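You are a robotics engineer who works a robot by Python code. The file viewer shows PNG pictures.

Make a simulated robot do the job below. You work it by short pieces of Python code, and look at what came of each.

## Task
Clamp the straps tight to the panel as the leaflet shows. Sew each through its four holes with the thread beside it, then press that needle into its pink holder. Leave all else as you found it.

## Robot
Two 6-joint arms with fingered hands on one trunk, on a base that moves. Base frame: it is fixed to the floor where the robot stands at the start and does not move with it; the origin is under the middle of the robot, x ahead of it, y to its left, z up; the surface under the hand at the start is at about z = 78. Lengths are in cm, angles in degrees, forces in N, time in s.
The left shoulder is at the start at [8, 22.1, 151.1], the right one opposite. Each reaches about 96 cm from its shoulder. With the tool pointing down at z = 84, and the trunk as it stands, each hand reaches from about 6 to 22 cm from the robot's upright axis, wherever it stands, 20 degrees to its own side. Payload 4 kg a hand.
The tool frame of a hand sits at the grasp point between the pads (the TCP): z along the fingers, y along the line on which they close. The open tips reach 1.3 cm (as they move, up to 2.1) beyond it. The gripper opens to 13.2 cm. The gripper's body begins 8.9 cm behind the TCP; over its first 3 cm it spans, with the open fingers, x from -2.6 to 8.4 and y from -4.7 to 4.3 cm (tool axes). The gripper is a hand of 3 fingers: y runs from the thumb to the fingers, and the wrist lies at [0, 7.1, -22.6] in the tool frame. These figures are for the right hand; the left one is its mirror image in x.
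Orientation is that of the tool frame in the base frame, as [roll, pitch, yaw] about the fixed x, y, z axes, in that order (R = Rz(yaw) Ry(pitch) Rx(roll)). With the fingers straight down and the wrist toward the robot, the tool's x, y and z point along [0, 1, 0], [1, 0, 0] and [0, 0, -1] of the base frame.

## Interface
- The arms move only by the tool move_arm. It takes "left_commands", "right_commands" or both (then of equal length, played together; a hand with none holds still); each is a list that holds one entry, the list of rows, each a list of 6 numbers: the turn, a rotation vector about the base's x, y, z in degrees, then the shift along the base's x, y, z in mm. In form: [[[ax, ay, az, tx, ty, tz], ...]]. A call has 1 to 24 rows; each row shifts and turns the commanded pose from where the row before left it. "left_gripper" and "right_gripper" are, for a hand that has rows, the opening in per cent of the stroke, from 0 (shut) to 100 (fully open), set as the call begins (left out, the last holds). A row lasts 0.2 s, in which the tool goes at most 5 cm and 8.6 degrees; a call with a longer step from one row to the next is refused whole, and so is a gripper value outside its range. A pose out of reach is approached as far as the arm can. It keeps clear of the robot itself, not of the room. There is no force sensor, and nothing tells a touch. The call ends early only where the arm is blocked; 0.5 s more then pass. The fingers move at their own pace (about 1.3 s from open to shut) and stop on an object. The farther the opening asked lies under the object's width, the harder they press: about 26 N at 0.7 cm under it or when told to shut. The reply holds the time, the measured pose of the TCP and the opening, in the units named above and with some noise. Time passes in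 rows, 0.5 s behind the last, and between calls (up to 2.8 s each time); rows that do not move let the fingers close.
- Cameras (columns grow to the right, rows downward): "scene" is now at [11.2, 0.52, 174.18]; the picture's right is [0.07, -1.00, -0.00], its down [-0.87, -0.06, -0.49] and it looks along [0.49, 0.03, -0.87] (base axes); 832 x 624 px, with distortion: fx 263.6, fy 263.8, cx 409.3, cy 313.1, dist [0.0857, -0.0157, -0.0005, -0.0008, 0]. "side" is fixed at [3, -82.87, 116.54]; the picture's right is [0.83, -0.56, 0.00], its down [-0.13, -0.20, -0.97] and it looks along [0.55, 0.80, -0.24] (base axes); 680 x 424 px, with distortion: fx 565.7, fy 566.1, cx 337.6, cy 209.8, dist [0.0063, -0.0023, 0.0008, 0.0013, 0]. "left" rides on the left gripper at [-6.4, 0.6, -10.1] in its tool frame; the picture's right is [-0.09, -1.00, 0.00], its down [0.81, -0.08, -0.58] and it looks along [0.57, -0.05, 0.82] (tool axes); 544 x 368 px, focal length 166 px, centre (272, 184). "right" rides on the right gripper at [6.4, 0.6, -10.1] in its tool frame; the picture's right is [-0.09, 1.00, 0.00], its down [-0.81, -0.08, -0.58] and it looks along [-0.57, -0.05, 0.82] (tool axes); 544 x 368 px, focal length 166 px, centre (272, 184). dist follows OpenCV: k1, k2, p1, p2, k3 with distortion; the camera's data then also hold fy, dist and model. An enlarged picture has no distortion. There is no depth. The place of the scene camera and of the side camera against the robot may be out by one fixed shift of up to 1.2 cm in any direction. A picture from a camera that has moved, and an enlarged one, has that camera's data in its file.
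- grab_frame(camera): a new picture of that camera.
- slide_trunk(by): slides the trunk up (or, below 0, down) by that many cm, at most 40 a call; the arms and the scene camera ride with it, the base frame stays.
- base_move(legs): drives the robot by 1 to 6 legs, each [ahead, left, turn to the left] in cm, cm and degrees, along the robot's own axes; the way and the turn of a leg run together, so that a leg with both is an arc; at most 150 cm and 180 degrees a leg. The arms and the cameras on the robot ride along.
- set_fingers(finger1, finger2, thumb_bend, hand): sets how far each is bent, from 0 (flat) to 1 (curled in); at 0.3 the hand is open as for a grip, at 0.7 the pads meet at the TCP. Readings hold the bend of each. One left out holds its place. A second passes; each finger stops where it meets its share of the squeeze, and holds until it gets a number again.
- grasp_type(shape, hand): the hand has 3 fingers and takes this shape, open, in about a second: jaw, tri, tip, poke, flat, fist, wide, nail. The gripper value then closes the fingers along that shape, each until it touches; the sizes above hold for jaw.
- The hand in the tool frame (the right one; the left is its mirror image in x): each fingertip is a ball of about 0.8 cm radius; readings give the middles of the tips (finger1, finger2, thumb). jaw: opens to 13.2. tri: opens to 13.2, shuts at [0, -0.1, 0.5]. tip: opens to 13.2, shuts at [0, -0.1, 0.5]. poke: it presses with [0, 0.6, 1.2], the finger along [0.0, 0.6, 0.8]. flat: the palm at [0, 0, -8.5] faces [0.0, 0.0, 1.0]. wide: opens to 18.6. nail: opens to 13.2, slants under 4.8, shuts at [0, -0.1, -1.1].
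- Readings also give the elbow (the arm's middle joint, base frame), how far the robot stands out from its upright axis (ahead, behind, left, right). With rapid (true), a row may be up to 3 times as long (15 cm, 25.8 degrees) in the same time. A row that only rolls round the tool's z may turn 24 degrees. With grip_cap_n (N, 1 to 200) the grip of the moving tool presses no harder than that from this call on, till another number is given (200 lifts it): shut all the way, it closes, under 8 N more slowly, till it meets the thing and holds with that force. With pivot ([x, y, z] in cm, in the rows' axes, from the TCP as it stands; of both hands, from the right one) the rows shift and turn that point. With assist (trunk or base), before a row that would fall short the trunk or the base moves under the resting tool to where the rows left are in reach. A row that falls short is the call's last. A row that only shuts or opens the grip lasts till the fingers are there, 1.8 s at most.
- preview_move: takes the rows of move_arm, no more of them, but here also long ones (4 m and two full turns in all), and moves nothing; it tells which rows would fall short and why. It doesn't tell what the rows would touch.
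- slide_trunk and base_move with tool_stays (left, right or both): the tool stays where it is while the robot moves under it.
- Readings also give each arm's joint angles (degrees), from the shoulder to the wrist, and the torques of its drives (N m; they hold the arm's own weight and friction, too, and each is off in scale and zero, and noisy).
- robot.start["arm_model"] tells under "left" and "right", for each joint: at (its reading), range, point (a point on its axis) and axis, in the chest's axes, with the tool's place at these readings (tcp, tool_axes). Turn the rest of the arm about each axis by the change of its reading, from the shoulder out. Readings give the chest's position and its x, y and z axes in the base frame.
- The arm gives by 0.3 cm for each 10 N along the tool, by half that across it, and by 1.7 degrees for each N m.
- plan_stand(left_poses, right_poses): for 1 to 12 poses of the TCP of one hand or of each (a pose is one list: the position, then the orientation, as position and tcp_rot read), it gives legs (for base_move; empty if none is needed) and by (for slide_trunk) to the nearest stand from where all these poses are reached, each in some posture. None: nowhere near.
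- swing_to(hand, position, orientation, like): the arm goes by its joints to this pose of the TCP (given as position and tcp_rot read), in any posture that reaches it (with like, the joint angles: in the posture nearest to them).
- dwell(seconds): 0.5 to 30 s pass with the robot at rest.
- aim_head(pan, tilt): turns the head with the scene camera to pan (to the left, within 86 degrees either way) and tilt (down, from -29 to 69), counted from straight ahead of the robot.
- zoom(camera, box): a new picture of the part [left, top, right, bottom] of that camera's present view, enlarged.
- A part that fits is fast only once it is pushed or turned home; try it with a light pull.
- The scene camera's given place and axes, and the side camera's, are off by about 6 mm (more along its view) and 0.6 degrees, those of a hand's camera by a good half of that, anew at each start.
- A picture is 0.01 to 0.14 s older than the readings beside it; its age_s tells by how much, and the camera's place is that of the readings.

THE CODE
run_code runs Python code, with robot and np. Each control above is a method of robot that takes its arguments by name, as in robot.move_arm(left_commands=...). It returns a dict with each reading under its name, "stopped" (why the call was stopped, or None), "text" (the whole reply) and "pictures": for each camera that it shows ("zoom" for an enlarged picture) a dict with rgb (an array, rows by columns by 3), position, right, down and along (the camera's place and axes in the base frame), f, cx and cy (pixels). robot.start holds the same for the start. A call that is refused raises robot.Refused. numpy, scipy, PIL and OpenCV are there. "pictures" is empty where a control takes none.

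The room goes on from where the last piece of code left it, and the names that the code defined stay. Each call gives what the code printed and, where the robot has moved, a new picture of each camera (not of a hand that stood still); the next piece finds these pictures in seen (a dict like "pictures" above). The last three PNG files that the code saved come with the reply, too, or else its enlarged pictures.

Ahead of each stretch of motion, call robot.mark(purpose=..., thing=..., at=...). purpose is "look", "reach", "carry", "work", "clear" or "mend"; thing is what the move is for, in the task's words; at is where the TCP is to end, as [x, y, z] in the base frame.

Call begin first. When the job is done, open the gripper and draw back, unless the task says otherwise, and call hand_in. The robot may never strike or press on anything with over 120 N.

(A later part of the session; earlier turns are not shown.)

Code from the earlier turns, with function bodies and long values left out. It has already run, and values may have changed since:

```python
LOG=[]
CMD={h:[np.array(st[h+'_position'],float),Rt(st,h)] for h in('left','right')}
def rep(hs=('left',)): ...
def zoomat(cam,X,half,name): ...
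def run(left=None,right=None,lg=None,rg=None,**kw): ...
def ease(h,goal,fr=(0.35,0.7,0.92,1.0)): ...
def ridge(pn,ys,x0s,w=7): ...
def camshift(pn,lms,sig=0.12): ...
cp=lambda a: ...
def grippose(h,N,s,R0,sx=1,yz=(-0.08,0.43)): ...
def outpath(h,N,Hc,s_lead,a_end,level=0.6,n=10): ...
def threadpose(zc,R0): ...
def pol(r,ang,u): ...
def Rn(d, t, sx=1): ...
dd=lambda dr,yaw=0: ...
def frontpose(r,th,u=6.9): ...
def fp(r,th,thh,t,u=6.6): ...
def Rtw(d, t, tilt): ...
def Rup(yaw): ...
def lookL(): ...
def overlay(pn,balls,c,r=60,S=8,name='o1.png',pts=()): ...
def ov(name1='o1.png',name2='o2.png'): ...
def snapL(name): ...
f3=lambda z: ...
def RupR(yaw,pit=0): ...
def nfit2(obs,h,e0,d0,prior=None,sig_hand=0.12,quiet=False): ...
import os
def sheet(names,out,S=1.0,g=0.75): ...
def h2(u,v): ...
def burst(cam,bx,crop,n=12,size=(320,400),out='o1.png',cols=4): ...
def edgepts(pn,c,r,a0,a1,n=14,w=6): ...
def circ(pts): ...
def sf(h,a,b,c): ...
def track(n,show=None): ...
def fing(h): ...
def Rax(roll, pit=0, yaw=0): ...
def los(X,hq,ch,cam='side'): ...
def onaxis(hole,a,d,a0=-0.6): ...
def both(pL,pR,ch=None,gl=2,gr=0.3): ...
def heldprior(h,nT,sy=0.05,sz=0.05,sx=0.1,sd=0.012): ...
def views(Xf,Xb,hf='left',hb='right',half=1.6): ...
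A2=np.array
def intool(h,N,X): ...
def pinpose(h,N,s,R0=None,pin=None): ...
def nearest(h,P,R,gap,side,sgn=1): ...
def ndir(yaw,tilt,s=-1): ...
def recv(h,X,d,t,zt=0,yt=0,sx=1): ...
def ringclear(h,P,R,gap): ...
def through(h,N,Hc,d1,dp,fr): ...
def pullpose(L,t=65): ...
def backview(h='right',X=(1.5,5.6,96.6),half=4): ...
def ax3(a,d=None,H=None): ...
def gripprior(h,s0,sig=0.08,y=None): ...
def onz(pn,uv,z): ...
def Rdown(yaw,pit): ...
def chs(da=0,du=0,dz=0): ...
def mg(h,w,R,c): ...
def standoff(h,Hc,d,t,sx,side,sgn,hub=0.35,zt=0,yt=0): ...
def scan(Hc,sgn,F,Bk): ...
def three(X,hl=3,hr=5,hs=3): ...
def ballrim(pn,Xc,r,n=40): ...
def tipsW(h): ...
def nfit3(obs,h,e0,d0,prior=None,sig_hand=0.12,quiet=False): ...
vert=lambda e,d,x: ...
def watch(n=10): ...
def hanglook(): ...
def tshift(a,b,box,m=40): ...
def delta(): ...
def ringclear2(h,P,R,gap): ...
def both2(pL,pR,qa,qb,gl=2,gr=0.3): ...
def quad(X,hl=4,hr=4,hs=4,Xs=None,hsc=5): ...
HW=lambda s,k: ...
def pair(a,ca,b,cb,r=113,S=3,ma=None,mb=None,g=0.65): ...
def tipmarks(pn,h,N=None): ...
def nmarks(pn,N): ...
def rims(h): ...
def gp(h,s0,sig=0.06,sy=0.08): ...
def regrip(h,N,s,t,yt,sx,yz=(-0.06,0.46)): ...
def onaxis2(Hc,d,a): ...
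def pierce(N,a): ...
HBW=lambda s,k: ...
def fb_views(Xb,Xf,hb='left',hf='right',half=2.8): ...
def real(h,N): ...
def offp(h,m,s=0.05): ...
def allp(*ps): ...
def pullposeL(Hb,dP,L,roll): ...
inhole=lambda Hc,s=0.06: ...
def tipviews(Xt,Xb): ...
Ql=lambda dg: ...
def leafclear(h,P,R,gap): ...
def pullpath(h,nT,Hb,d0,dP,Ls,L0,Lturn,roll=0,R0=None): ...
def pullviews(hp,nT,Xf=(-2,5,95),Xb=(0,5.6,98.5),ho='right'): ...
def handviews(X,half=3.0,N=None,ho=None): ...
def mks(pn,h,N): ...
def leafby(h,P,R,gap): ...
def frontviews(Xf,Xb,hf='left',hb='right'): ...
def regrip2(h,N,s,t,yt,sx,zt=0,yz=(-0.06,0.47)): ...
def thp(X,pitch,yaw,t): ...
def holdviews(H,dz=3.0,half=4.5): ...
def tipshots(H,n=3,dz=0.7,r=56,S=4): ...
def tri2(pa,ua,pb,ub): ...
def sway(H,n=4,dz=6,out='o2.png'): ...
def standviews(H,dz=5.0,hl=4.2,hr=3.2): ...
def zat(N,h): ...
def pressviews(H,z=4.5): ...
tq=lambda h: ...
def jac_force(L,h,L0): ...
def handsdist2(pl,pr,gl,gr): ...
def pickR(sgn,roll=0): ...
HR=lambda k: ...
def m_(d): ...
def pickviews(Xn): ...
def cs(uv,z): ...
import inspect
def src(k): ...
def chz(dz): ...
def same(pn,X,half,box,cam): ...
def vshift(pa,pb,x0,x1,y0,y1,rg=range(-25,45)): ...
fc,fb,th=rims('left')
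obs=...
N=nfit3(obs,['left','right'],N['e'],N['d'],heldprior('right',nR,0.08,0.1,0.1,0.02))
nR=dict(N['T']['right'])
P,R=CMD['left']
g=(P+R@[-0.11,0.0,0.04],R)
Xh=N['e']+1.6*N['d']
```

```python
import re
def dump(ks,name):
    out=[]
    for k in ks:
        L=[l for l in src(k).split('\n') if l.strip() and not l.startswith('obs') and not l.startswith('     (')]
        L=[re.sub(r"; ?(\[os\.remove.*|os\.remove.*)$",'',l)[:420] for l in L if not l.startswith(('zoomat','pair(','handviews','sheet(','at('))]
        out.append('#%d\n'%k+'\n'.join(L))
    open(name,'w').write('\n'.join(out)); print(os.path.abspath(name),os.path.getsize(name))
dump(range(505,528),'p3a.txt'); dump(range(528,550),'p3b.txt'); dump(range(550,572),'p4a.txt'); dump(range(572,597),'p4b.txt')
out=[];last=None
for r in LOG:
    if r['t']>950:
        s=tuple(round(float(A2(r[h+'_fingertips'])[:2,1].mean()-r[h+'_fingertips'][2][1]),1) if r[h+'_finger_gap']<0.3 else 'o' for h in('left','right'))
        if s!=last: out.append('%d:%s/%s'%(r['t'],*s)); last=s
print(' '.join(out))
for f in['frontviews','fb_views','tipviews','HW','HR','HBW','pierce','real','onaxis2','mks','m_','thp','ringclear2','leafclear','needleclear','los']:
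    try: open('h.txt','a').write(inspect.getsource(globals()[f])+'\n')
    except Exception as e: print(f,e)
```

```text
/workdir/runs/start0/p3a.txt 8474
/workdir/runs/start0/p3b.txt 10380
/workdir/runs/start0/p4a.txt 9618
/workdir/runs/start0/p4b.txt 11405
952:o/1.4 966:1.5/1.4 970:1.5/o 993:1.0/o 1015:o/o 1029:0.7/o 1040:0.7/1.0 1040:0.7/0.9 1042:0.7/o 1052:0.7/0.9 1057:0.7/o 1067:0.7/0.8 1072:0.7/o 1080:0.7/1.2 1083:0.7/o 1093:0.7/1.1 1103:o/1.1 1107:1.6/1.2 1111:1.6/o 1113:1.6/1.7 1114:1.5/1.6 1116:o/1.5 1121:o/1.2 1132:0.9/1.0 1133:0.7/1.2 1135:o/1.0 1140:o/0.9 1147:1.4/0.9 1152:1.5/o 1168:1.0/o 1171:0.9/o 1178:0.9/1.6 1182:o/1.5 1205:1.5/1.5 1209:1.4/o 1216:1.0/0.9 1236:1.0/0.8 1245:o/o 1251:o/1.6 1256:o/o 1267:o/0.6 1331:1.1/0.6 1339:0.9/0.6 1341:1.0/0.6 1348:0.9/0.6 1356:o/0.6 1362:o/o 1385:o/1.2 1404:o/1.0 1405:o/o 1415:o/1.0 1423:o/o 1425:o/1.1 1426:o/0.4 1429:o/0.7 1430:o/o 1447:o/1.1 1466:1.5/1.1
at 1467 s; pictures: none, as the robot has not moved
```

View /workdir/runs/start0/p3a.txt

```text
     1	#505
     2	def rims(h):
     3	    g=LAST[h+'_finger_gap']; m=1 if h=='right' else -1
     4	    return ('rim',h,(1.2*m,g/2+0.8,0.51),0.8),('rim',h,(-1.2*m,g/2+0.8,0.51),0.8),('rim',h,(0,-g/2-0.9,0.40),0.89)
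     5	fc,fb,th=rims('left')
     6	N=nfit3(obs,['right','left'],N['e'],N['d'],heldprior('right',N['T']['right']))
     7	#506
     8	run(left=[tuple(CMD['left'])],lg=0,grip_cap_n=5); upd(robot.dwell(seconds=0.5)); fing('left'); fing('right')
     9	quad(N['e']+4.6*N['d'],3.6,3.6,14,B([-6,4,90]))
    10	#507
    11	nL=dict(N['T']['left'])
    12	def regrip(h,N,s,t,yt,sx,yz=(-0.06,0.46)):
    13	    """commanded pose: thumb at needle point s, hand tilted t about the needle, turned yt about its z"""
    14	    dc=CMD[h][0]-(hand(h)[0]+N['off'][h]); dR=CMD[h][1]@hand(h)[1].T; dw=RW.T@N['d']; dd=dw*np.sign(dw[0])
    15	    R=RW@Rn(dd,t,sx)@Rot.from_euler('z',yt,degrees=True).as_matrix(); return N['e']+s*N['d']-R@[0,*yz]+dc,R
    16	Pg,Rg=regrip('right',N,1.3,-38,-7,-1); print(W(Pg),best('right',W(Pg),Rg,ch),handsdist(tuple(CMD['left']),(Pg,Rg),-0.1,1.5))
    17	pR=[tuple(CMD['right'])]*2+ease('right',(Pg,Rg),(0.25,0.55,0.8,0.95,1.0)); print(needleclear('right',pR,1.6,N))
    18	mk('reach','left needle',Pg); run(right=pR,rg=pc(1.6)); rep(('right',)); fing('left')
    19	quad(N['e']+2*N['d'],3.0,3.0,14,B([-6,4,90]))
    20	#508
    21	
    22	#509
    23	LAST['right_finger_gap']=1.6; fc,fb,th=rims('right')
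    24	def gp(h,s0,sig=0.06,sy=0.08):
    25	    P,R=hand(h); k=5 if h=='left' else 8
    26	    def pr(e,d,x):
    27	        m=R.T@(e+s0*d-P-x[k:k+3]); return [m[0]/0.1,(m[1]+0.03)/sy,(m[2]-0.47)/sig]
    28	    return pr
    29	N=nfit3(obs,['left','right'],N['e'],N['d'],gp('left',5.87))
    30	#510
    31	def regrip(h,N,s,t,yt,sx,yz=(-0.06,0.46)):
    32	    dc=CMD[h][0]-(hand(h)[0]+N['off'][h]); dR=CMD[h][1]@hand(h)[1].T; dw=RW.T@N['d']; dd=dw*np.sign(dw[0])
    33	    R=RW@Rn(dd,t,sx)@Rot.from_euler('z',yt,degrees=True).as_matrix(); return N['e']+s*N['d']-R@[0,*yz]+dc,dR@R
    34	Pg,Rg=regrip('right',N,1.3,-38,-7,-1)
    35	run(right=ease('right',(Pg,Rg),(0.6,1.0))); rep(('right',))
    36	quad(N['e']+2*N['d'],3.0,3.0,14,B([-6,4,90]))
    37	#511
    38	LAST['right_finger_gap']=1.6; fc,fb,th=rims('right')
    39	N=nfit3(obs,['left','right'],N['e'],N['d'],gp('left',5.87)); T=N['T']['right']; zz=(T['eT']+1.3*T['dT'])[2]
    40	if abs(zz-0.46)<0.05:
    41	    run(right=[tuple(CMD['right'])],rg=0,grip_cap_n=5); upd(robot.dwell(seconds=0.5)); fing('right'); fing('left'); nR=dict(T)
    42	    quad(N['e']+3*N['d'],3.6,3.6,14,B([-6,4,90]))
    43	#512
    44	P,R=CMD['left']; PLb,RLb=recv('left',Hc3+2.6*d3,d3,52,0,6,-1)
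    45	mk('clear','left needle',PLb)
    46	run(left=[(P,R)]*2+ease('left',(P-R[:,2]*2.5,R),(0.3,0.7,1.0)),lg=pc(1.6)); fing('right')
    47	quad(N['e']+4.6*N['d'],3.6,3.6,4,B([-2,5,99])); 
    48	#513
    49	N=nfit3(obs,['right'],N['e'],N['d'],gp('right',1.26,0.04,0.06)); nR=dict(N['T']['right'])
    50	ytR=np.degrees(np.arctan2(nR['dT'][1],-nR['dT'][0])); print('yt',ytR)
    51	for yaw,tilt in((-3,5),(-4,7),(-5,8),(-6,8)):
    52	    d=ndir(yaw,tilt,1); print(yaw,tilt,[(t,standoff('right',Hc3,d,t,-1,-1,1,yt=ytR)[0],ringclear2('right',*recv('right',Hc3-2.35*d,d,t,0,ytR,-1),0)[1]) for t in(-38,-42,-46)],'L',[(yt,standoff('left',Hc3,d,50,-1,1,1,yt=yt)[0]) for yt in(3,5,7)])
    53	#514
    54	dE=ndir(-2,4,1); d3=ndir(-4.5,7.5,1)
    55	def onaxis2(Hc,d,a): return Hc+d*(a-Hc[0])/d[0]
    56	P1,R1=steer('right',N,NL,onaxis2(Hc3,dE,-1.65),dE)
    57	Q=Rot.from_rotvec(dW(dE)*np.radians(4)).as_matrix(); Xa=B(onaxis2(Hc3,dE,-1.65)); P1,R1=Xa+Q@(P1-Xa),Q@R1
    58	print(W(P1),(RW.T@R1)[:,2],best('right',W(P1),R1,ch))
    59	pR=path('right',[(P1,R1)],v=0.6,w=2,acc=2,end=3)
    60	PLb,RLb=recv('left',Hc3+2.9*d3,d3,52,0,4,-1); PLb=PLb-RLb[:,2]*2.2
    61	P0,R0=CMD['left']; Rm=lerp((P0,R0),(PLb,RLb),0.5)[1]
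    62	pL=path('left',[(B([-4.5,13.2,103.5]),lerp((P0,R0),(PLb,RLb),0.25)[1]),(B([2.6,13.2,103.5]),lerp((P0,R0),(PLb,RLb),0.75)[1]),(PLb,RLb)],v=2.8,blend=3)
    63	check('left',pL,gap=1.6); fcheck('left',pL,1.6); check('right',pR,gap=0); print(W(PLb),len(pL),len(pR)); both(pL,pR,gl=1.6,gr=0)
    64	#515
    65	mk('work','left needle',P1)
    66	run(left=pL,right=pR); rep(('left','right')); fing('right')
    67	for n in('v_left','v_side','v_scene','v_right'): os.remove(n+'.png')
    68	e,d=npts('right',nR)
    69	im=Image.new('RGB',(1360,680)); im.paste(big('v_right',(272,184),r=113,S=3),(0,0)); im.paste(at('v_scene',B([-2,5,99]),r=56,S=6),(680,0)); im.save('o2.png')
    70	#516
    71	big('v_side',(352,203),r=30,S=10).save('o1.png')
    72	#517
    73	N=nfit3(obs,['right'],e,d,heldprior('right',nR))
    74	def pierce(N,a): e_,d_=W(N['e']),RW.T@N['d']; return (e_+d_*(a-e_[0])/d_[0]).round(2)
    75	print(pierce(N,-1.0),pierce(N,-0.2),'want',onaxis2(Hc3,dE,-1.0),onaxis2(Hc3,dE,-0.2))
    76	#518
    77	g=steer('right',N,NL,onaxis2(Hc3,dE,-0.85),dE)
    78	run(right=ease('right',g,(0.4,0.8,1.0))); rep(('right',))
    79	im=Image.new('RGB',(1360,680)); im.paste(big('v_right',(272,184),r=113,S=3),(0,0)); im.paste(big('v_side',(352,203),r=30,S=10),(680,0)); im.save('o2.png')
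    80	#519
    81	N=nfit3(obs,['right'],N['e'],N['d'],heldprior('right',nR)); print(pierce(N,-1.0),pierce(N,-0.2))
    82	if np.abs(pierce(N,-0.6)-Hc3).max()<0.09:
    83	    g=steer('right',N,NL,onaxis2(Hc3,dE,0.45),dE)
    84	    run(right=ease('right',g,(0.15,0.35,0.55,0.75,0.92,1.0))); rep(('right',)); fing('right')
    85	    zoomat('right',B([-2.5,5.3,99]),3,'v_right'); zoomat('left',B([0.3,5.3,99]),2.2,'v_left')
    86	    pair('v_left',(272,184),'v_right',(272,184))
    87	#520
    88	e,d=npts('right',nR); quad(e+2.5*d,3.6,3.6,4,B([-4,5,99]))
    89	im=Image.new('RGB',(1360,680)); im.paste(big('v_right',(272,140),r=113,S=3,marks=[np.array([e+s*d for s in(0,0.78,2,3,4,5)])]),(0,0)); im.save('o2.png')
    90	#521
    91	nd=np.array([e+s*d for s in(0,0.78,2,3,4,5)])
    92	im=Image.new('RGB',(1360,680)); im.paste(at('v_side',e+0.8*d,r=56,S=6,marks=[nd]),(0,0)); im.paste(at('v_left',e+1*d,r=113,S=3,marks=[nd]+tipmarks('v_left','right')),(680,0)); im.save('o2.png')
    93	#522
    94	HBW=lambda s,k:A2([-0.2,*HB[(s,k)]])
    95	N=nfit3(obs,['right'],e,d,heldprior('right',nR,sx=1.0,sy=0.08,sz=0.06,sd=0.03)); print(pierce(N,-1.0),pierce(N,-0.2))
    96	#523
    97	nR=dict(N['T']['right']); dM=ndir(-3.5,6,1)
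    98	s0=(Hc3[0]-W(N['e'])[0])/(N['d']@A); dp=s0-1.34-2.62; print(s0,dp)
    99	pR=through('right',N,Hc3,dM,dp,[0.04,0.12,0.22,0.33,0.45,0.57,0.69,0.8,0.9,0.97,1.0])
   100	Pn,Rn_=recv('left',Hc3+2.6*d3,d3,52,0,4,-1); Pn=Pn+dW([-0.05,0.12,0.09])
   101	pL=[tuple(CMD['left'])]*4+path('left',[(Pn,Rn_)],v=0.6,acc=2,end=3)
   102	print(nearest('right',*pR[-1],0,-1),nearest('left',Pn,Rn_,1.6,1),ringclear2('right',*pR[-1],0),ringclear2('left',Pn,Rn_,1.6),len(pL))
   103	mk('work','left needle',pR[-1][0]); run(left=pL,right=pR); rep(('left','right')); fing('right')
   104	def fb_views(Xb,Xf,hb='left',hf='right',half=2.8):
   105	    zoomat(hf,B(Xf),half,'v_'+hf); zoomat(hb,B(Xb),half,'v_'+hb)
   106	fb_views([1.3,5,99.4],[-2,5.1,99.1])
   107	#524
   108	print(inspect.getsource(holeobs)); print(inspect.getsource(blobs))
   109	e,d=npts('right',nR)
   110	N=nfit3(obs,['right','left'],e,d,heldprior('right',nR,sx=0.3,sy=0.06,sz=0.05,sd=0.015)); print(pierce(N,-1.0),pierce(N,-0.2))
   111	def real(h,N): P,R=hand(h); return P+N['off'][h],R
   112	print(nearest('right',*real('right',N),-0.4,-1),nearest('left',*real('left',N),1.6,1),nearest('left',*real('left',N),0,1))
   113	#525
   114	pR=through('right',N,Hc3,d3,0.30,[0.3,0.6,0.85,1.0])
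   115	tipN=Hc3+d3*((2.55+0.6)/0.992+0.30)
   116	Nn={'e':B(tipN-NL*d3),'d':dW(d3),'off':N['off']}
   117	Pg,Rg=regrip('left',Nn,NL-1.27,52,5,-1); dc=CMD['left'][0]-real('left',N)[0]; dcR=CMD['right'][0]-real('right',N)[0]
   118	print(nearest('left',Pg-dc,Rg,0,1),nearest('right',pR[-1][0]-dcR,pR[-1][1],-0.4,-1),ringclear2('left',Pg-dc,Rg,1.6),W(Pg))
   119	run(left=ease('left',(Pg,Rg)),right=pR); rep(('left','right')); fing('right')
   120	fb_views([1.3,5,99.4],[-2,5.1,99.1])
   121	#526
   122	e,d=npts('right',nR)
   123	def offp(h,m,s=0.05):
   124	    k=5 if h=='left' else 8
   125	    return lambda e,d,x:list((RW.T@x[k:k+3]-m)/s)
   126	def allp(*ps): return lambda e,d,x:[v for p in ps for v in p(e,d,x)]
   127	N=nfit3(obs,['right','left'],e,d,allp(heldprior('right',nR,sx=0.15,sy=0.06,sz=0.05,sd=0.015),offp('left',[0,-0.04,-0.01]))); print(pierce(N,-1.0),pierce(N,-0.2))
   128	print(nearest('right',*real('right',N),-0.4,-1),nearest('left',*real('left',N),1.6,1),nearest('left',*real('left',N),0,1))
   129	#527
   130	run(left=[tuple(CMD['left'])],lg=0,grip_cap_n=5); upd(robot.dwell(seconds=0.5)); fing('left'); fing('right'); nL=dict(N['T']['left'])
   131	fb_views([1.3,5,99.4],[-2,5.1,99.1])
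   132	Hb=A2([-0.2,4.95,99.25]); ch=chest_of(LAST); print(inspect.getsource(_clear0))
   133	def pullposeL(Hb,dP,L,roll):
   134	    R=align(CMD['left'][1]@nL['dT'],dW(dP))@CMD['left'][1]; R=Rot.from_rotvec(dW(dP)*np.radians(roll)).as_matrix()@R
   135	    return aimpose(nL,0,Hb+dP*L,dP,R)
   136	for yaw,tilt in((55,25),(65,25),(75,25),(65,40)):
   137	    dP=ndir(yaw,tilt,1)
   138	    for roll in(0,30,60,90):
   139	        P,R=pullposeL(Hb,dP,34,roll); print(yaw,tilt,roll,W(P).round(1),(RW.T@R)[:,2].round(2),b1('left',W(P),R,ch,qcur('left')),fclear('left',P,R,0,n=1))
```

View /workdir/runs/start0/p3b.txt

```text
     1	#528
     2	print(LAST['left_bend'],LAST['left_joint torques'],LAST['right_joint torques'],LOG[-3]['left_joint torques'],LOG[-3]['right_joint torques']); rep(('left','right')); print(LOG[-2]['t'],LOG[-2]['left_fingertips'])
     3	mk('mend','left needle',CMD['left'][0])
     4	run(left=[tuple(CMD['left'])],lg=pc(1.6)); fing('left'); fing('right'); rep(('left','right'))
     5	fb_views([1.3,5,99.4],[-2,5.1,99.1])
     6	#529
     7	e,d=npts('right',nR); keepL,keepR=PICS['v_left'],PICS['v_right']; PICS['k_left']=keepL; PICS['k_right']=keepR
     8	nd=np.array([e+s*d for s in(0,0.78,2,3,4,5)])
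     9	im=Image.new('RGB',(1360,680)); im.paste(at('v_side',e+1.3*d,r=56,S=6,marks=[nd]),(0,0)); im.paste(at('v_right',e+1.5*d,r=170,S=2,marks=[nd]),(680,0)); im.save('o2.png')
    10	#530
    11	inhole=lambda Hc,s=0.06:(lambda e,d,x:list(((W(e)+(RW.T@d)*(Hc[0]-W(e)[0])/(d@A))-Hc)[1:]/s))
    12	N=nfit3(obs,['right','left'],e,d,allp(heldprior('right',nR,sx=0.1,sy=0.12,sz=0.1,sd=0.08),offp('left',[0,-0.04,-0.01]),offp('right',[-0.08,0.12,0.1]),inhole(Hc3,0.08))); print(pierce(N,-1.0),pierce(N,-0.2))
    13	big('k_left',(275,120),r=34,S=10).save('o1.png'); 
    14	#531
    15	Xt=N['e']+6.3*N['d']
    16	im=Image.new('RGB',(1360,680)); im.paste(at('v_right',Xt,r=113,S=3,g=0.5,marks=nmarks('v_right',N)+tipmarks('v_right','left',N)),(0,0)); im.paste(at('v_scene',Xt,r=56,S=6,marks=nmarks('v_scene',N)),(680,0)); im.save('o2.png')
    17	#532
    18	P,R=real('left',N)
    19	for g in(1.6,3,4,4.5,5): print(g,ringclear2('left',P,R,g),nearest('left',P,R,g,1),fclear('left',P,R,g,skip=('sL','gL','pan'),n=1),proj(C('v_right'),P+R@[0,-g/2-0.9,0.4]-N['off']['right']))
    20	print(proj(C('v_right'),N['e']+NL*N['d']-N['off']['right']))
    21	#533
    22	run(left=[tuple(CMD['left'])],lg=pc(3.3)); rep(('left',)); fing('left')
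    23	im=Image.new('RGB',(1360,680)); im.paste(big('v_left',(272,184),r=113,S=3),(0,0)); im.paste(big('v_right',(275,235),r=56,S=6,g=0.5,marks=nmarks('v_right',N)+tipmarks('v_right','left',N)),(680,0)); im.save('o2.png')
    24	#534
    25	big('v_right',(270,285),r=80,S=5,g=0.5,marks=tipmarks('v_right','left',N)).save('o2.png')
    26	#535
    27	fc,fb,th=rims('left')
    28	N=nfit3(obs,['right','left'],N['e'],N['d'],allp(heldprior('right',nR,sx=0.15,sy=0.15,sz=0.12,sd=0.1),offp('left',[0,-0.04,-0.01],0.1),offp('right',[-0.08,0.12,0.1],0.1),inhole(Hc3,0.1))); print(pierce(N,-1.0),pierce(N,-0.2))
    29	#536
    30	nR=dict(N['T']['right']); d3=ndir(-4,7.5,1)
    31	pR=through('right',N,Hc3,d3,0.06,[0.3,0.6,0.85,1.0])
    32	tipN=Hc3+d3*((2.93+0.6)/0.993+0.06); Nn={'e':B(tipN-NL*d3),'d':dW(d3),'off':N['off']}
    33	dc=CMD['left'][0]-real('left',N)[0]; dcR=CMD['right'][0]-real('right',N)[0]
    34	for yt in(3,4,5):
    35	    Pg,Rg=regrip('left',Nn,NL-1.27,52,yt,-1,yz=(-0.06,0.48)); print(yt,nearest('left',Pg-dc,Rg,0,1),ringclear2('left',Pg-dc,Rg,3.3)[0],W(Pg))
    36	print(nearest('right',pR[-1][0]-dcR,pR[-1][1],-0.6,-1),nearest('right',*real('right',N),-0.6,-1),ringclear2('right',pR[-1][0]-dcR,pR[-1][1],0))
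    37	#537
    38	pR=through('right',N,Hc3,d3,0.03,[0.3,0.6,0.85,1.0]); Pg,Rg=regrip('left',Nn,NL-1.3,52,4,-1,yz=(-0.06,0.48))
    39	run(left=ease('left',(Pg,Rg)),right=pR); rep(('left','right')); fing('right')
    40	e,d=npts('right',nR); Xt=e+6.3*d
    41	def tipviews(Xt,Xb):
    42	    zoomat('right',Xt,2,'v_right'); zoomat('left',B(Xb),2.8,'v_left')
    43	    im=Image.new('RGB',(1360,680)); im.paste(big('v_left',(272,184),r=113,S=3),(0,0)); im.paste(big('v_right',(265,250),r=68,S=5,g=0.5),(680,0)); im.save('o2.png')
    44	tipviews(Xt,[1.3,5,99.4])
    45	#538
    46	fc,fb,th=rims('left')
    47	N=nfit3(obs,['right','left'],e,d,allp(heldprior('right',nR,sx=0.1,sy=0.07,sz=0.07,sd=0.03),offp('left',[0.03,-0.05,0],0.07),offp('right',[-0.05,0.05,0.07],0.1),inhole(Hc3,0.07))); print(pierce(N,-1.0),pierce(N,-0.2))
    48	print(nearest('left',*real('left',N),0,1))
    49	#539
    50	P,R=CMD['left']; h0=hand('left')[0]
    51	run(left=[(P+R@[0,-0.06,0.06],R)],lg=pc(1.6)); mv=R.T@(hand('left')[0]-h0); print(mv.round(2))
    52	if 0.42<0.54-mv[2]<0.53:
    53	    run(left=[tuple(CMD['left'])],lg=0,grip_cap_n=5); fing('left'); fing('right'); rep(('left','right'))
    54	    fb_views([1.3,5,99.4],[-2,5.1,99.1])
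    55	#540
    56	P,R=CMD['left']; Pr,Rr=real('left',N); N['off']={'left':N['off']['left'],'right':N['off']['right']}
    57	nL={'eT':Rr.T@(N['e']-Pr),'dT':Rr.T@N['d']}
    58	dX=ndir(-2.5,5,1); fr=np.r_[0.02,0.06,0.12,np.linspace(0.19,0.93,11),0.98,1.0]
    59	pull1=through('left',N,Hc3,dX,4.9,fr)
    60	P,R=CMD['right']; Pu=P-R[:,2]*7+dW([-1.5,0,0])
    61	pR=[(P,R)]*2+path('right',[(P-R[:,2]*2+dW([-0.5,0,0]),R),(Pu,R)],v=1.5,acc=2,end=3)
    62	pL=[tuple(CMD['left'])]*4+pull1
    63	check('left',pL,gap=0); fcheck('left',pL[6:],0); check('right',pR,gap=2.5); print([ringclear2('right',p,r,2.5) for p,r in pR[1:]]); print(W(pL[-1][0]))
    64	#541
    65	Ql=lambda dg:Rot.from_rotvec(dW([0,-dg,0]),degrees=True).as_matrix()
    66	pR=[(P,R)]*2+path('right',[(P-R[:,2]*2+dW([-0.5,0,0]),Ql(2)@R),(Pu,Ql(10)@R)],v=1.5,acc=2,end=3); check('right',pR,gap=2.5)
    67	mk('work','left thread',pL[-1][0]); run(left=pL,right=pR,rg=pc(2.5)); fing('left'); rep(('left','right'))
    68	e,d=npts('left',nL); quad(e+1*d,4,6,13,B([-3,4,91]))
    69	#542
    70	for n in('v_side','v_right','v_scene'): os.remove(n+'.png')
    71	im=Image.new('RGB',(1360,680)); im.paste(big('v_side',(340,211),r=170,S=2),(0,0)); im.paste(big('v_scene',(416,305),r=85,S=4),(680,0)); im.save('o2.png'); big('v_right',(272,184),r=170,S=2).save('o1.png')
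    72	#543
    73	def leafclear(h,P,R,gap):
    74	    X,r,t=fine(h,gap); Pw=W(P+X@R.T); n=(LEAF[0]+(Pw[:,2]-93.4)*np.tan(LEAF[1])-Pw[:,0])*np.cos(LEAF[1]); du=np.maximum(0,Pw[:,1]-10.3); dz=np.maximum(0,93-Pw[:,2])
    75	    d=np.where((du>0)|(dz>0),np.sqrt(n**2+du**2+dz**2),n)-r; i=d.argmin(); return round(float(d[i]),1),t[i]
    76	def pullpath(h,nT,Hb,d0,dP,Ls,L0,Lturn,roll=0,R0=None):
    77	    R0=CMD[h][1] if R0 is None else R0; out=[]; dc=CMD[h][0]-hand(h)[0]
    78	    for L in Ls:
    79	        k=np.clip((L-L0)/(Lturn-L0),0,1); k=np.sin(k*np.pi/2); d=A2(d0)*(1-k)+A2(dP)*k; d/=np.linalg.norm(d)
    80	        R=Rot.from_rotvec(dW(d)*np.radians(roll*np.clip((L-L0)/(20-L0),0,1))).as_matrix()@align(R0@nT['dT'],dW(d))@R0
    81	        out.append((B(Hb+d*L)-R@nT['eT']+dc,R))
    82	    return out
    83	dP=ndir(62,25,1); d0=RW.T@npts('left',nL)[1]; e0=W(npts('left',nL)[0]); print(e0,d0)
    84	Hb=e0-d0*(e0[0]+0.2)/d0[0]; L0=np.linalg.norm(e0-Hb); print(Hb,L0)
    85	dn=pullpath('left',nL,Hb,d0,dP,np.linspace(L0,26,200),L0,11,roll=10)
    86	pL=retime(dn,1.5,4.0,acc=4,end=4); check('left',pL,gap=0,skip=('leaflet',),every=4); print([leafclear('left',p,r,0)[0] for p,r in pL]); print([round(float(np.linalg.norm(W(p+r@nL['eT'])-Hb)),1) for p,r in pL])
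    87	Pw_,Rw_=B([6.5,2,110]),RS(-15,1)
    88	dn=flow('right',tuple(CMD['right']),(Pw_,Rw_),dW([-0.5,0,3]),dW([-1,0,0.5]),[B([-5,-1,111.5]),B([1,0,112])],qref1=[-14,36,74,54,-95,100],qmid=[A2([-14,18,95,25,-95,15.])],blend=4)
    89	pR=retime(dn,3,8); check('right',pR,gap=1.6,every=4); print([min(ringclear2('right',p,r,1.6))[0] for p,r in pR]); both(pL,pR,gl=0,gr=1.6)
    90	#544
    91	dn=pullpath('left',nL,Hb,d0,dP,np.linspace(L0,26,200),L0,11.5,roll=10); pL=retime(dn,1.5,5.5,acc=3,end=4); print(min(leafclear('left',p,r,0) for p,r in pL),len(pL))
    92	dn=flow('right',tuple(CMD['right']),(Pw_,Rw_),dW([-0.5,0,3]),dW([-1,0,0.5]),[B([-5,-1,111]),B([1,0,111.5])],qref1=[-14,36,74,54,-95,100],qmid=[A2([-14,16,93,25,-86,15.])],blend=4)
    93	pR=retime(dn,3,8.3); check('right',pR,gap=1.6); print(min(min(ringclear2('right',p,r,1.6)) for p,r in pR))
    94	mk('work','left thread',pL[-1][0]); run(left=pL,right=pR,rg=pc(1.6)); fing('left'); rep(('left','right'))
    95	def pullviews(hp,nT,Xf=(-2,5,95),Xb=(0,5.6,98.5),ho='right'):
    96	    e,d=npts(hp,nT); zoomat(hp,e,4.5,'v_'+hp); zoomat(ho,B(Xb),4,'v_'+ho); zoomat('side',B(Xf),6,'v_side'); zoomat('scene',B(Xf),5,'v_scene')
    97	    for n in('v_left','v_right','v_side','v_scene'): os.remove(n+'.png')
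    98	    sheet(['v_left','v_right','v_side','v_scene'],'o1.png')
    99	pullviews('left',nL)
   100	#545
   101	dv=dP*7.0; pL=shift('left',dv,fr=np.r_[0.06,0.16,0.28,0.4,0.52,0.63,0.73,0.82,0.9,0.96,1.0]); check('left',pL,gap=0,skip=('leaflet',))
   102	mk('work','left thread',pL[-1][0]); run(left=pL); fing('left'); pullviews('left',nL,Xf=(-1,5.5,98))
   103	#546
   104	pL=shift('left',dP*1.5,fr=[0.2,0.45,0.7,0.9,1.0]); run(left=pL); fing('left'); pullviews('left',nL,Xf=(-1,5.5,94))
   105	#547
   106	Hc4=A2([-0.6,6.85,97.47]); ch=chest_of(LAST); out=[]
   107	for yaw in(-4,0,4):
   108	  for tilt in(0,3,6):
   109	    d=ndir(yaw,tilt,1)
   110	    f=[(standoff('left',Hc4,d,t,1,-1,1,yt=yt)[0],t,yt) for t in(50,60) for yt in(3,5)]
   111	    b=[(standoff('right',Hc4,d,t,1,1,1,yt=yt)[0],t,yt) for t in(-5,-15,-30,-45) for yt in(-3,3)]
   112	    print(yaw,tilt,'L',[(float(x[0]),)+x[1:] for x in f],'R',[(float(x[0]),)+x[1:] for x in sorted(b)[:5]])
   113	#548
   114	d4=-ndir(4,5,1); tipH=A2([1.7,8.3,103.0])
   115	PLh,RLh=aimpose(nL,NL,tipH,d4,RW@Rn(-d4,58,1)); PRh,RRh=recv('right',tipH-(NL-1.27)*d4,d4,-30,0,-8,1)
   116	print(best('left',W(PLh),RLh,ch),best('right',W(PRh),RRh,ch),handsdist((PLh,RLh),(PRh,RRh),0,1.6),leafclear('right',PRh,RRh,1.6),ringclear2('left',PLh,RLh,1.6))
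   117	P,R=recv('right',onaxis2(Hc4,d4,0.45)-(NL-1.27)*d4,d4,-30,0,-4,1); print('start',best('right',W(P),R,ch),leafclear('right',P,R,0),fclear('right',P,R,0,skip=('leaflet',),n=2))
   118	P,R=recv('right',Hc4-2.35*d4,d4,-30,0,-4,1); print('end',best('right',W(P),R,ch),ringclear2('right',P,R,0),fclear('right',P,R,0,skip=('gL','pan','sL'),n=2))
   119	P2,R2=recv('left',Hc4+2.3*d4,d4,60,0,5,1); print('recv',best('left',W(P2),R2,ch),ringclear2('left',P2,R2,1.6),fclear('left',P2,R2,1.6,skip=('gL','pan','sL'),n=3),handsdist((P2,R2),(P,R),1.6,0))
   120	dn=flow('left',tuple(CMD['left']),(PLh,RLh),dW([-1.5,-2,-1]),dW([0,2.5,0.5]),[B([6,22,109])],qref1=[10,30,55,90,-100,-100],blend=6)
   121	pL=retime(dn,3,7.5); check('left',pL,gap=0,skip=('leaflet',),every=3)
   122	for p,r in pL[::2]: print(W(p).round(1),'eye',W(p+r@nL['eT']).round(1),'z',(RW.T@r)[:,2].round(1),leafclear('left',p,r,0)[0],round(np.linalg.norm(W(p+r@nL['eT'])-Hb),1))
   123	#549
   124	tipH=A2([0.2,9.5,109.0]); d4h=-ndir(4,6,1)
   125	PLh,RLh=aimpose(nL,NL,tipH,d4h,RW@Rn(-d4h,58,1)); PRh,RRh=recv('right',tipH-(NL-1.27)*d4h,d4h,-32,0,-8,1)
   126	print(best('left',W(PLh),RLh,ch),best('right',W(PRh),RRh,ch),handsdist((PLh,RLh),(PRh,RRh),0,1.6),leafclear('right',PRh,RRh,1.6),ringclear2('left',PLh,RLh,1.6),ringclear2('right',PRh,RRh,1.6))
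   127	dn=flow('left',tuple(CMD['left']),(PLh,RLh),dW([-1.5,-2,-0.5]),dW([0,2.0,0.3]),[B([3,22,112])],qref1=[2,26,83,18,-101,-87],blend=8)
   128	pL=retime(dn,3,8); check('left',pL,gap=0,skip=('leaflet',))
   129	for p,r in pL[::3]: print(W(p).round(1),'eye',W(p+r@nL['eT']).round(1),round(np.linalg.norm(W(p+r@nL['eT'])-Hb),1))
   130	PRp=PRh-RRh[:,2]*2.5; pR=path('right',[(PRp,RRh)],v=1.2,w=3); pR=[tuple(CMD['right'])]*(len(pL)-len(pR)-4)+pR; check('right',pR,gap=1.6); both2(pL,pR,qcur('left'),qcur('right'),0,1.6)
```

View /workdir/runs/start0/p4a.txt

```text
     1	#550
     2	tipH=A2([0.2,8.5,109.0])
     3	for yw,tl in((10,2),(14,2),(18,2)):
     4	    d4h=-ndir(yw,tl,1); PLh,RLh=aimpose(nL,NL,tipH,d4h,RW@Rn(-d4h,58,1)); PRh,RRh=recv('right',tipH-(NL-1.27)*d4h,d4h,-32,0,-8,1)
     5	    print(yw,best('left',W(PLh),RLh,ch)[0],best('right',W(PRh),RRh,ch)[0],leafclear('right',PRh,RRh,1.6),ringclear2('left',PLh,RLh,1.6))
     6	d4h=-ndir(12,2,1); PLh,RLh=aimpose(nL,NL,tipH,d4h,RW@Rn(-d4h,58,1)); PRh,RRh=recv('right',tipH-(NL-1.27)*d4h,d4h,-32,0,-8,1)
     7	dn=flow('left',tuple(CMD['left']),(PLh,RLh),dW([-1.5,-2,-0.5]),dW([0,2.0,0.3]),[B([3,22,112])],qref1=[2,26,83,18,-101,-87],blend=8)
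     8	pL=retime(dn,3,8); check('left',pL,gap=0,skip=('leaflet',))
     9	PRp=PRh-RRh[:,2]*2.5; pR=path('right',[(PRp,RRh)],v=1.2,w=3); pR=[tuple(CMD['right'])]*(len(pL)-len(pR)-4)+pR; check('right',pR,gap=1.6); both2(pL,pR,qcur('left'),qcur('right'),0,1.6)
    10	X,r_,t_=fine('right',1.6); print(min(float((np.linalg.norm((PRp+X@RRh.T)[:,None]-np.array([p+r@(nL['eT']+s*nL['dT']) for s in(0,1,2,3,4)])[None],axis=2)-r_[:,None]).min()) for p,r in pL[-10:]))
    11	#551
    12	tipH=A2([0.4,9,108.5]); d4h=-ndir(3,14,1); PLh,RLh=aimpose(nL,NL,tipH,d4h,RW@Rn(-d4h,58,1)); PRh,RRh=recv('right',tipH-(NL-1.27)*d4h,d4h,-32,0,-8,1)
    13	dn=flow('left',tuple(CMD['left']),(PLh,RLh),dW([-1.5,-2,-0.5]),dW([0,2.0,0.3]),[B([3,22,112])],qref1=[2,26,83,18,-101,-87],blend=8)
    14	pL=retime(dn,3,8); check('left',pL,gap=0,skip=('leaflet',))
    15	PRp=PRh-RRh[:,2]*2.5; pR=path('right',[(PRp,RRh)],v=1.2,w=3); pR=[tuple(CMD['right'])]*(len(pL)-len(pR)-4)+pR; check('right',pR,gap=1.6); both2(pL,pR,qcur('left'),qcur('right'),0,1.6)
    16	mk('carry','left needle',PLh); run(left=pL,right=pR); fing('left'); rep(('left','right'))
    17	e,d=npts('left',nL); quad(e+2*d,3.6,3.6,14,B([3,8,98]),hsc=8)
    18	#552
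    19	im=Image.new('RGB',(1360,680)); im.paste(big('v_left',(385,180),r=113,S=3),(0,0)); im.paste(big('v_right',(230,195),r=113,S=3),(680,0)); im.save('o2.png')
    20	P,R=hand('left')
    21	N=nfit3(obs,['left','right'],e+R@[-1,-3,0],R@A2([-0.77,0.64,0]),allp(offp('left',[0,-0.04,0],0.07),offp('right',[-0.05,0.12,0.07],0.07)))
    22	print(N['T']['left']['eT'],N['T']['left']['eT']+NL*N['T']['left']['dT'])
    23	#553
    24	nL=dict(N['T']['left']); P0,R0=CMD['left']; Xp=P0+R0@[0.64,0,0.28]
    25	for phi in(0,-20,20,-35,35,-50,50):
    26	    R=R0@Rot.from_euler('z',phi,degrees=True).as_matrix(); P=Xp-R@[0.64,0,0.28]; d_=RW.T@R@nL['dT']; e_=W(P+R@nL['eT'])
    27	    if d_[0]>-0.6: continue
    28	    print('phi',phi,'d',d_.round(2),'eye',e_.round(1),b1('left',W(P),R,ch,qcur('left')),ringclear2('left',P,R,0)[0])
    29	    for t in(-60,-45,-30,-15,0):
    30	        Pr,Rr=recv('right',e_+1.4*d_,d_,t,0,-6,1); print('    t',t,'zz %.2f'%(Rr[:,2]@R[:,2]),handsdist((P,R),(Pr,Rr),-0.7,1.5),b1('right',W(Pr),Rr,ch,qcur('right')),leafclear('right',Pr,Rr,1.5)[0])
    31	#554
    32	R1=R0@Rot.from_euler('z',45,degrees=True).as_matrix(); P1=Xp-R1@[0.64,0,0.28]; d_=RW.T@R1@nL['dT']; e_=W(P1+R1@nL['eT'])
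    33	pL=[(Xp-r@[0.64,0,0.28],r) for _,r in path('left',[(P1,R1)],w=5,acc=3,end=3)]
    34	Pr,Rr=recv('right',e_+1.35*d_,d_,-33,0,-6,1); Pp_=Pr-Rr[:,2]*2.3
    35	pR=path('right',[(Pp_,Rr)],v=1.0,w=4); check('right',pR,gap=1.5); both2(pL,pR,qcur('left'),qcur('right'),-0.7,1.5)
    36	X,r_,t_=fine('right',1.5); print([round(float((np.linalg.norm((pR[min(i,len(pR)-1)][0]+X@pR[min(i,len(pR)-1)][1].T)[:,None]-np.array([p+r@(nL['eT']+s*nL['dT']) for s in(0,1,2,3,4)])[None],axis=2)-r_[:,None]).min()),1) for i,(p,r) in enumerate(pL)])
    37	mk('mend','left needle',Pr); run(left=pL,right=pR); fing('left')
    38	e,d=npts('left',nL)
    39	def handviews(X,half=3.0,N=None,ho=None):
    40	    zoomat('left',X,half,'v_left'); zoomat('right',X,half,'v_right')
    41	    ma=mb=None
    42	    if N is not None: ma=nmarks('v_left',N)+(tipmarks('v_left',ho,N) if ho=='right' else []); mb=nmarks('v_right',N)+(tipmarks('v_right',ho,N) if ho=='left' else [])
    43	    pair('v_left',(272,184),'v_right',(272,184),ma=ma,mb=mb)
    44	#555
    45	fc,fb,th=rims('right')
    46	N=nfit3(obs,['left','right'],e,d,allp(offp('left',[0,-0.04,0],0.1),offp('right',[-0.05,0.12,0.07],0.1))); print(N['T']['left']['eT'],N['T']['left']['eT']+NL*N['T']['left']['dT'])
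    47	Pg,Rg=regrip('right',N,1.33,-33,-6,1); pR=path('right',[(Pg,Rg)],v=0.8,acc=2,end=3); print(needleclear('right',pR,1.5,N),handsdist(real('left',N),(Pg-(CMD['right'][0]-real('right',N)[0]),Rg),-0.7,1.5))
    48	#556
    49	run(right=pR); fing('left'); rep(('right',))
    50	#557
    51	def mks(pn,h,N):
    52	    T=tipsW(h); return [ballrim(pn,T[i]+N['off'][h],0.8 if i<2 else 0.89) for i in range(3)]+[np.array([N['e']+s*N['d'] for s in(0,0.78,1.33,2,3,4,5)])]
    53	im=Image.new('RGB',(1360,680)); im.paste(at('v_side',N['e']+1.5*N['d'],r=68,S=5,marks=mks('v_side','right',N)),(0,0)); im.paste(at('v_scene',N['e']+1.5*N['d'],r=68,S=5,marks=mks('v_scene','right',N)),(680,0)); im.save('o2.png')
    54	#558
    55	fc,fb,th=rims('right')
    56	N=nfit3(obs,['left','right'],N['e'],N['d'],sig_hand=0.2)
    57	#559
    58	run(right=[tuple(CMD['right'])],rg=0,grip_cap_n=5); fing('right'); fing('left'); nR=dict(N['T']['right'])
    59	#560
    60	P,R=CMD['left']; PLf,RLf=recv('left',Hc4+2.9*d4,d4,60,0,4,1)
    61	mk('clear','left needle',PLf)
    62	run(left=[(P,R)]*3+ease('left',(P-R[:,2]*2.8,R),(0.3,0.7,1.0)),lg=pc(2.4)); fing('right')
    63	e,d=npts('right',nR); quad(e+4.5*d,3.6,3.6,4,hsc=6)
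    64	#561
    65	import time, inspect, linecache
    66	print(time.strftime('%H:%M',time.gmtime()))
    67	for f in [nfit3, gp, heldprior, offp, inhole, allp, npts, pierce, real, onaxis2, steer, aimpose, grippose, regrip, recv, through, pullpath, ndir]:
    68	    try: print(inspect.getsource(f))
    69	    except Exception as e: print(f, e)
    70	#562
    71	for f in [hand, upd, rep, fing, run, pc, path, flow, retime, ease, shift, mk, RS, Rn, RDy, check, fcheck, fclear, standoff, nearest, rims, quad, zoomat, pair, handviews, fb_views, tipviews, pullviews]:
    72	    try: print(inspect.getsource(f))
    73	    except Exception as e: print(f, e)
    74	#563
    75	ks=sorted([int(k[4:]) for k in linecache.cache if k.startswith('code') and k[4:].isdigit()])
    76	print(ks[-5:], len(ks))
    77	for k in ks[-14:-2]:
    78	    print('#####',k); print(''.join(linecache.cache['code%d'%k][2]))
    79	#564
    80	for f in [hand, upd, rep, fing, run, pc, path, flow, both, both2, los, best, b1, qs_for, ringclear2, leafclear, needleclear, handsdist, big, nmarks, tipmarks, ridge, holeobs, HW, HBW, trunk]:
    81	    try: print(inspect.getsource(f))
    82	    except Exception as e: print(f, e)
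    83	#565
    84	e,d=npts('right',nR)
    85	N=nfit3(obs,['left','right'],e,d,gp('right',1.22,0.04,0.06))
    86	quad(e+4.5*d,3.6,3.6,4,hsc=6)
    87	print([k for k in ks if 'through(' in ''.join(linecache.cache['code%d'%k][2])])
    88	#566
    89	for k in list(range(508,526))+list(range(534,542)):
    90	    print('#####',k); print(''.join(linecache.cache['code%d'%k][2]))
    91	#567
    92	for k in list(range(426,440))+list(range(512,519)):
    93	    s=''.join(linecache.cache['code%d'%k][2]); print('#####',k); print(s[:1100])
    94	#568
    95	nR=dict(N['T']['right']); ch=chest_of(LAST); print(Hc4,d4,HB[('L','lo')],AIM)
    96	ytR=np.degrees(np.arctan2(nR['dT'][1],-nR['dT'][0])); print('yt',ytR, nR)
    97	for yaw,tilt in((2,3),(4,5),(4,7),(6,5),(0,5),(-3,5)):
    98	    d=-ndir(yaw,tilt,1); out=[]
    99	    for t in(-22,-30,-38):
   100	        R=align((RW@Rn(-d,t,1))@nR['dT'],dW(d))@RW@Rn(-d,t,1)
   101	        # standoff with the real needle attitude
   102	        for L in np.arange(3.2,1.9,-0.02):
   103	            P=B(Hc4-L*d)-R@(nR['eT']+1.2*nR['dT'])
   104	            if nearest('right',P,R,-0.1,1)[0]<0: break
   105	        out.append((t,round(L,2),nearest('right',P,R,-0.1,1)[1],ringclear2('right',P,R,0)[1][0],ringclear2('right',P,R,0)[0][0]))
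   106	    print(yaw,tilt,out,'L',[(yt,standoff('left',Hc4,d,60,1,-1,1,yt=yt)[0]) for yt in(2,4,6)])
   107	#569
   108	dE=-ndir(2.5,3,1); d4=-ndir(5.5,5.5,1)
   109	dcR=CMD['right'][0]-real('right',N)[0]; dRR=CMD['right'][1]@hand('right')[1].T; print(RW.T@dcR)
   110	P1,R1=aimpose(nR,NL,onaxis2(Hc4,dE,0.5),dE,RW@Rn(-dE,-30,1)); print(W(P1),leafclear('right',P1,R1,0),b1('right',W(P1),R1,ch,qcur('right')))
   111	P0,R0=CMD['right']; 
   112	mid=aimpose(nR,NL,[1.0,7.0,101.5],-ndir(5,8,1),RW@Rn(ndir(5,8,1),-30,1))
   113	pR=path('right',[(mid[0]+dcR,dRR@mid[1]),(P1+dcR,dRR@R1)],v=1.6,w=4,blend=3,acc=3,end=4)
   114	check('right',pR,gap=0); print([leafclear('right',p,r,0)[0] for p,r in pR]); print([ringclear2('right',p,r,0) for p,r in pR][::2]); print([W(p+r@(nR['eT']+NL*nR['dT'])).round(1).tolist() for p,r in pR])
   115	PLf,RLf=recv('left',Hc4+2.3*d4,d4,60,0,5,1); PLp=PLf+dW(d4)*1.2-RLf[:,2]*2.0
   116	dL=flow('left',tuple(CMD['left']),(PLp,RLf),dW([-1.5,1.0,0]),dW([-0.5,1.5,0.8]),[B([-4.5,13.5,106])],qref1=[0,14,90,19,-94,-87],blend=4)
   117	pL=retime(dL,2.6,7); check('left',pL,gap=2.4); fcheck('left',pL,2.4); print(len(pL),len(pR)); both2(pL,[tuple(CMD['right'])]*2+pR,qcur('left'),qcur('right'),2.4,0)
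   118	#570
   119	print(set(fine('right',0)[2]))
   120	X,r_,t_=fine('right',0); print([(x.round(1).tolist(),rr) for x,rr,tt in zip(X,r_,t_) if tt=='cam'])
   121	def leafby(h,P,R,gap):
   122	    X,r,t=fine(h,gap); Pw=W(P+X@R.T); n=(LEAF[0]+(Pw[:,2]-93.4)*np.tan(LEAF[1])-Pw[:,0])*np.cos(LEAF[1]); out={}
   123	    for tt,v in zip(t,n-r): out[tt]=min(out.get(tt,99),round(float(v),1))
   124	    return out
   125	print(leafby('right',P1,R1,0))
   126	rows=[]
   127	for L in LOG:
   128	    if 'cmd' in L and W(L['cmd']['right'][0])[0]>4 and W(L['cmd']['right'][0])[2]<101: rows.append((L['t'],W(L['cmd']['right'][0]).round(1).tolist(),leafby('right',*L['cmd']['right'],0)))
   129	for r in rows[:12]: print(r)
   130	#571
   131	dE=-ndir(2,5,1)
   132	P1,R1=aimpose(nR,NL,onaxis2(Hc4,dE,0.4),dE,RW@Rn(-dE,-24,1)); print(W(P1),leafby('right',P1,R1,0))
   133	mid=aimpose(nR,NL,[0.9,7.0,101.5],-ndir(5,10,1),RW@Rn(ndir(5,10,1),-27,1))
   134	pR=path('right',[(mid[0]+dcR,dRR@mid[1]),(P1+dcR,dRR@R1)],v=1.5,w=4,blend=3,acc=3,end=4)
   135	check('right',pR,gap=0); print([leafclear('right',p-dcR,r,0)[0] for p,r in pR]); print(min(min(ringclear2('right',p,r,0)) for p,r in pR))
   136	pR=[tuple(CMD['right'])]*2+pR
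   137	both2(pL,pR,qcur('left'),qcur('right'),2.4,0)
   138	mk('work','left needle',P1)
   139	run(left=pL,right=pR); rep(('left','right')); fing('right')
```

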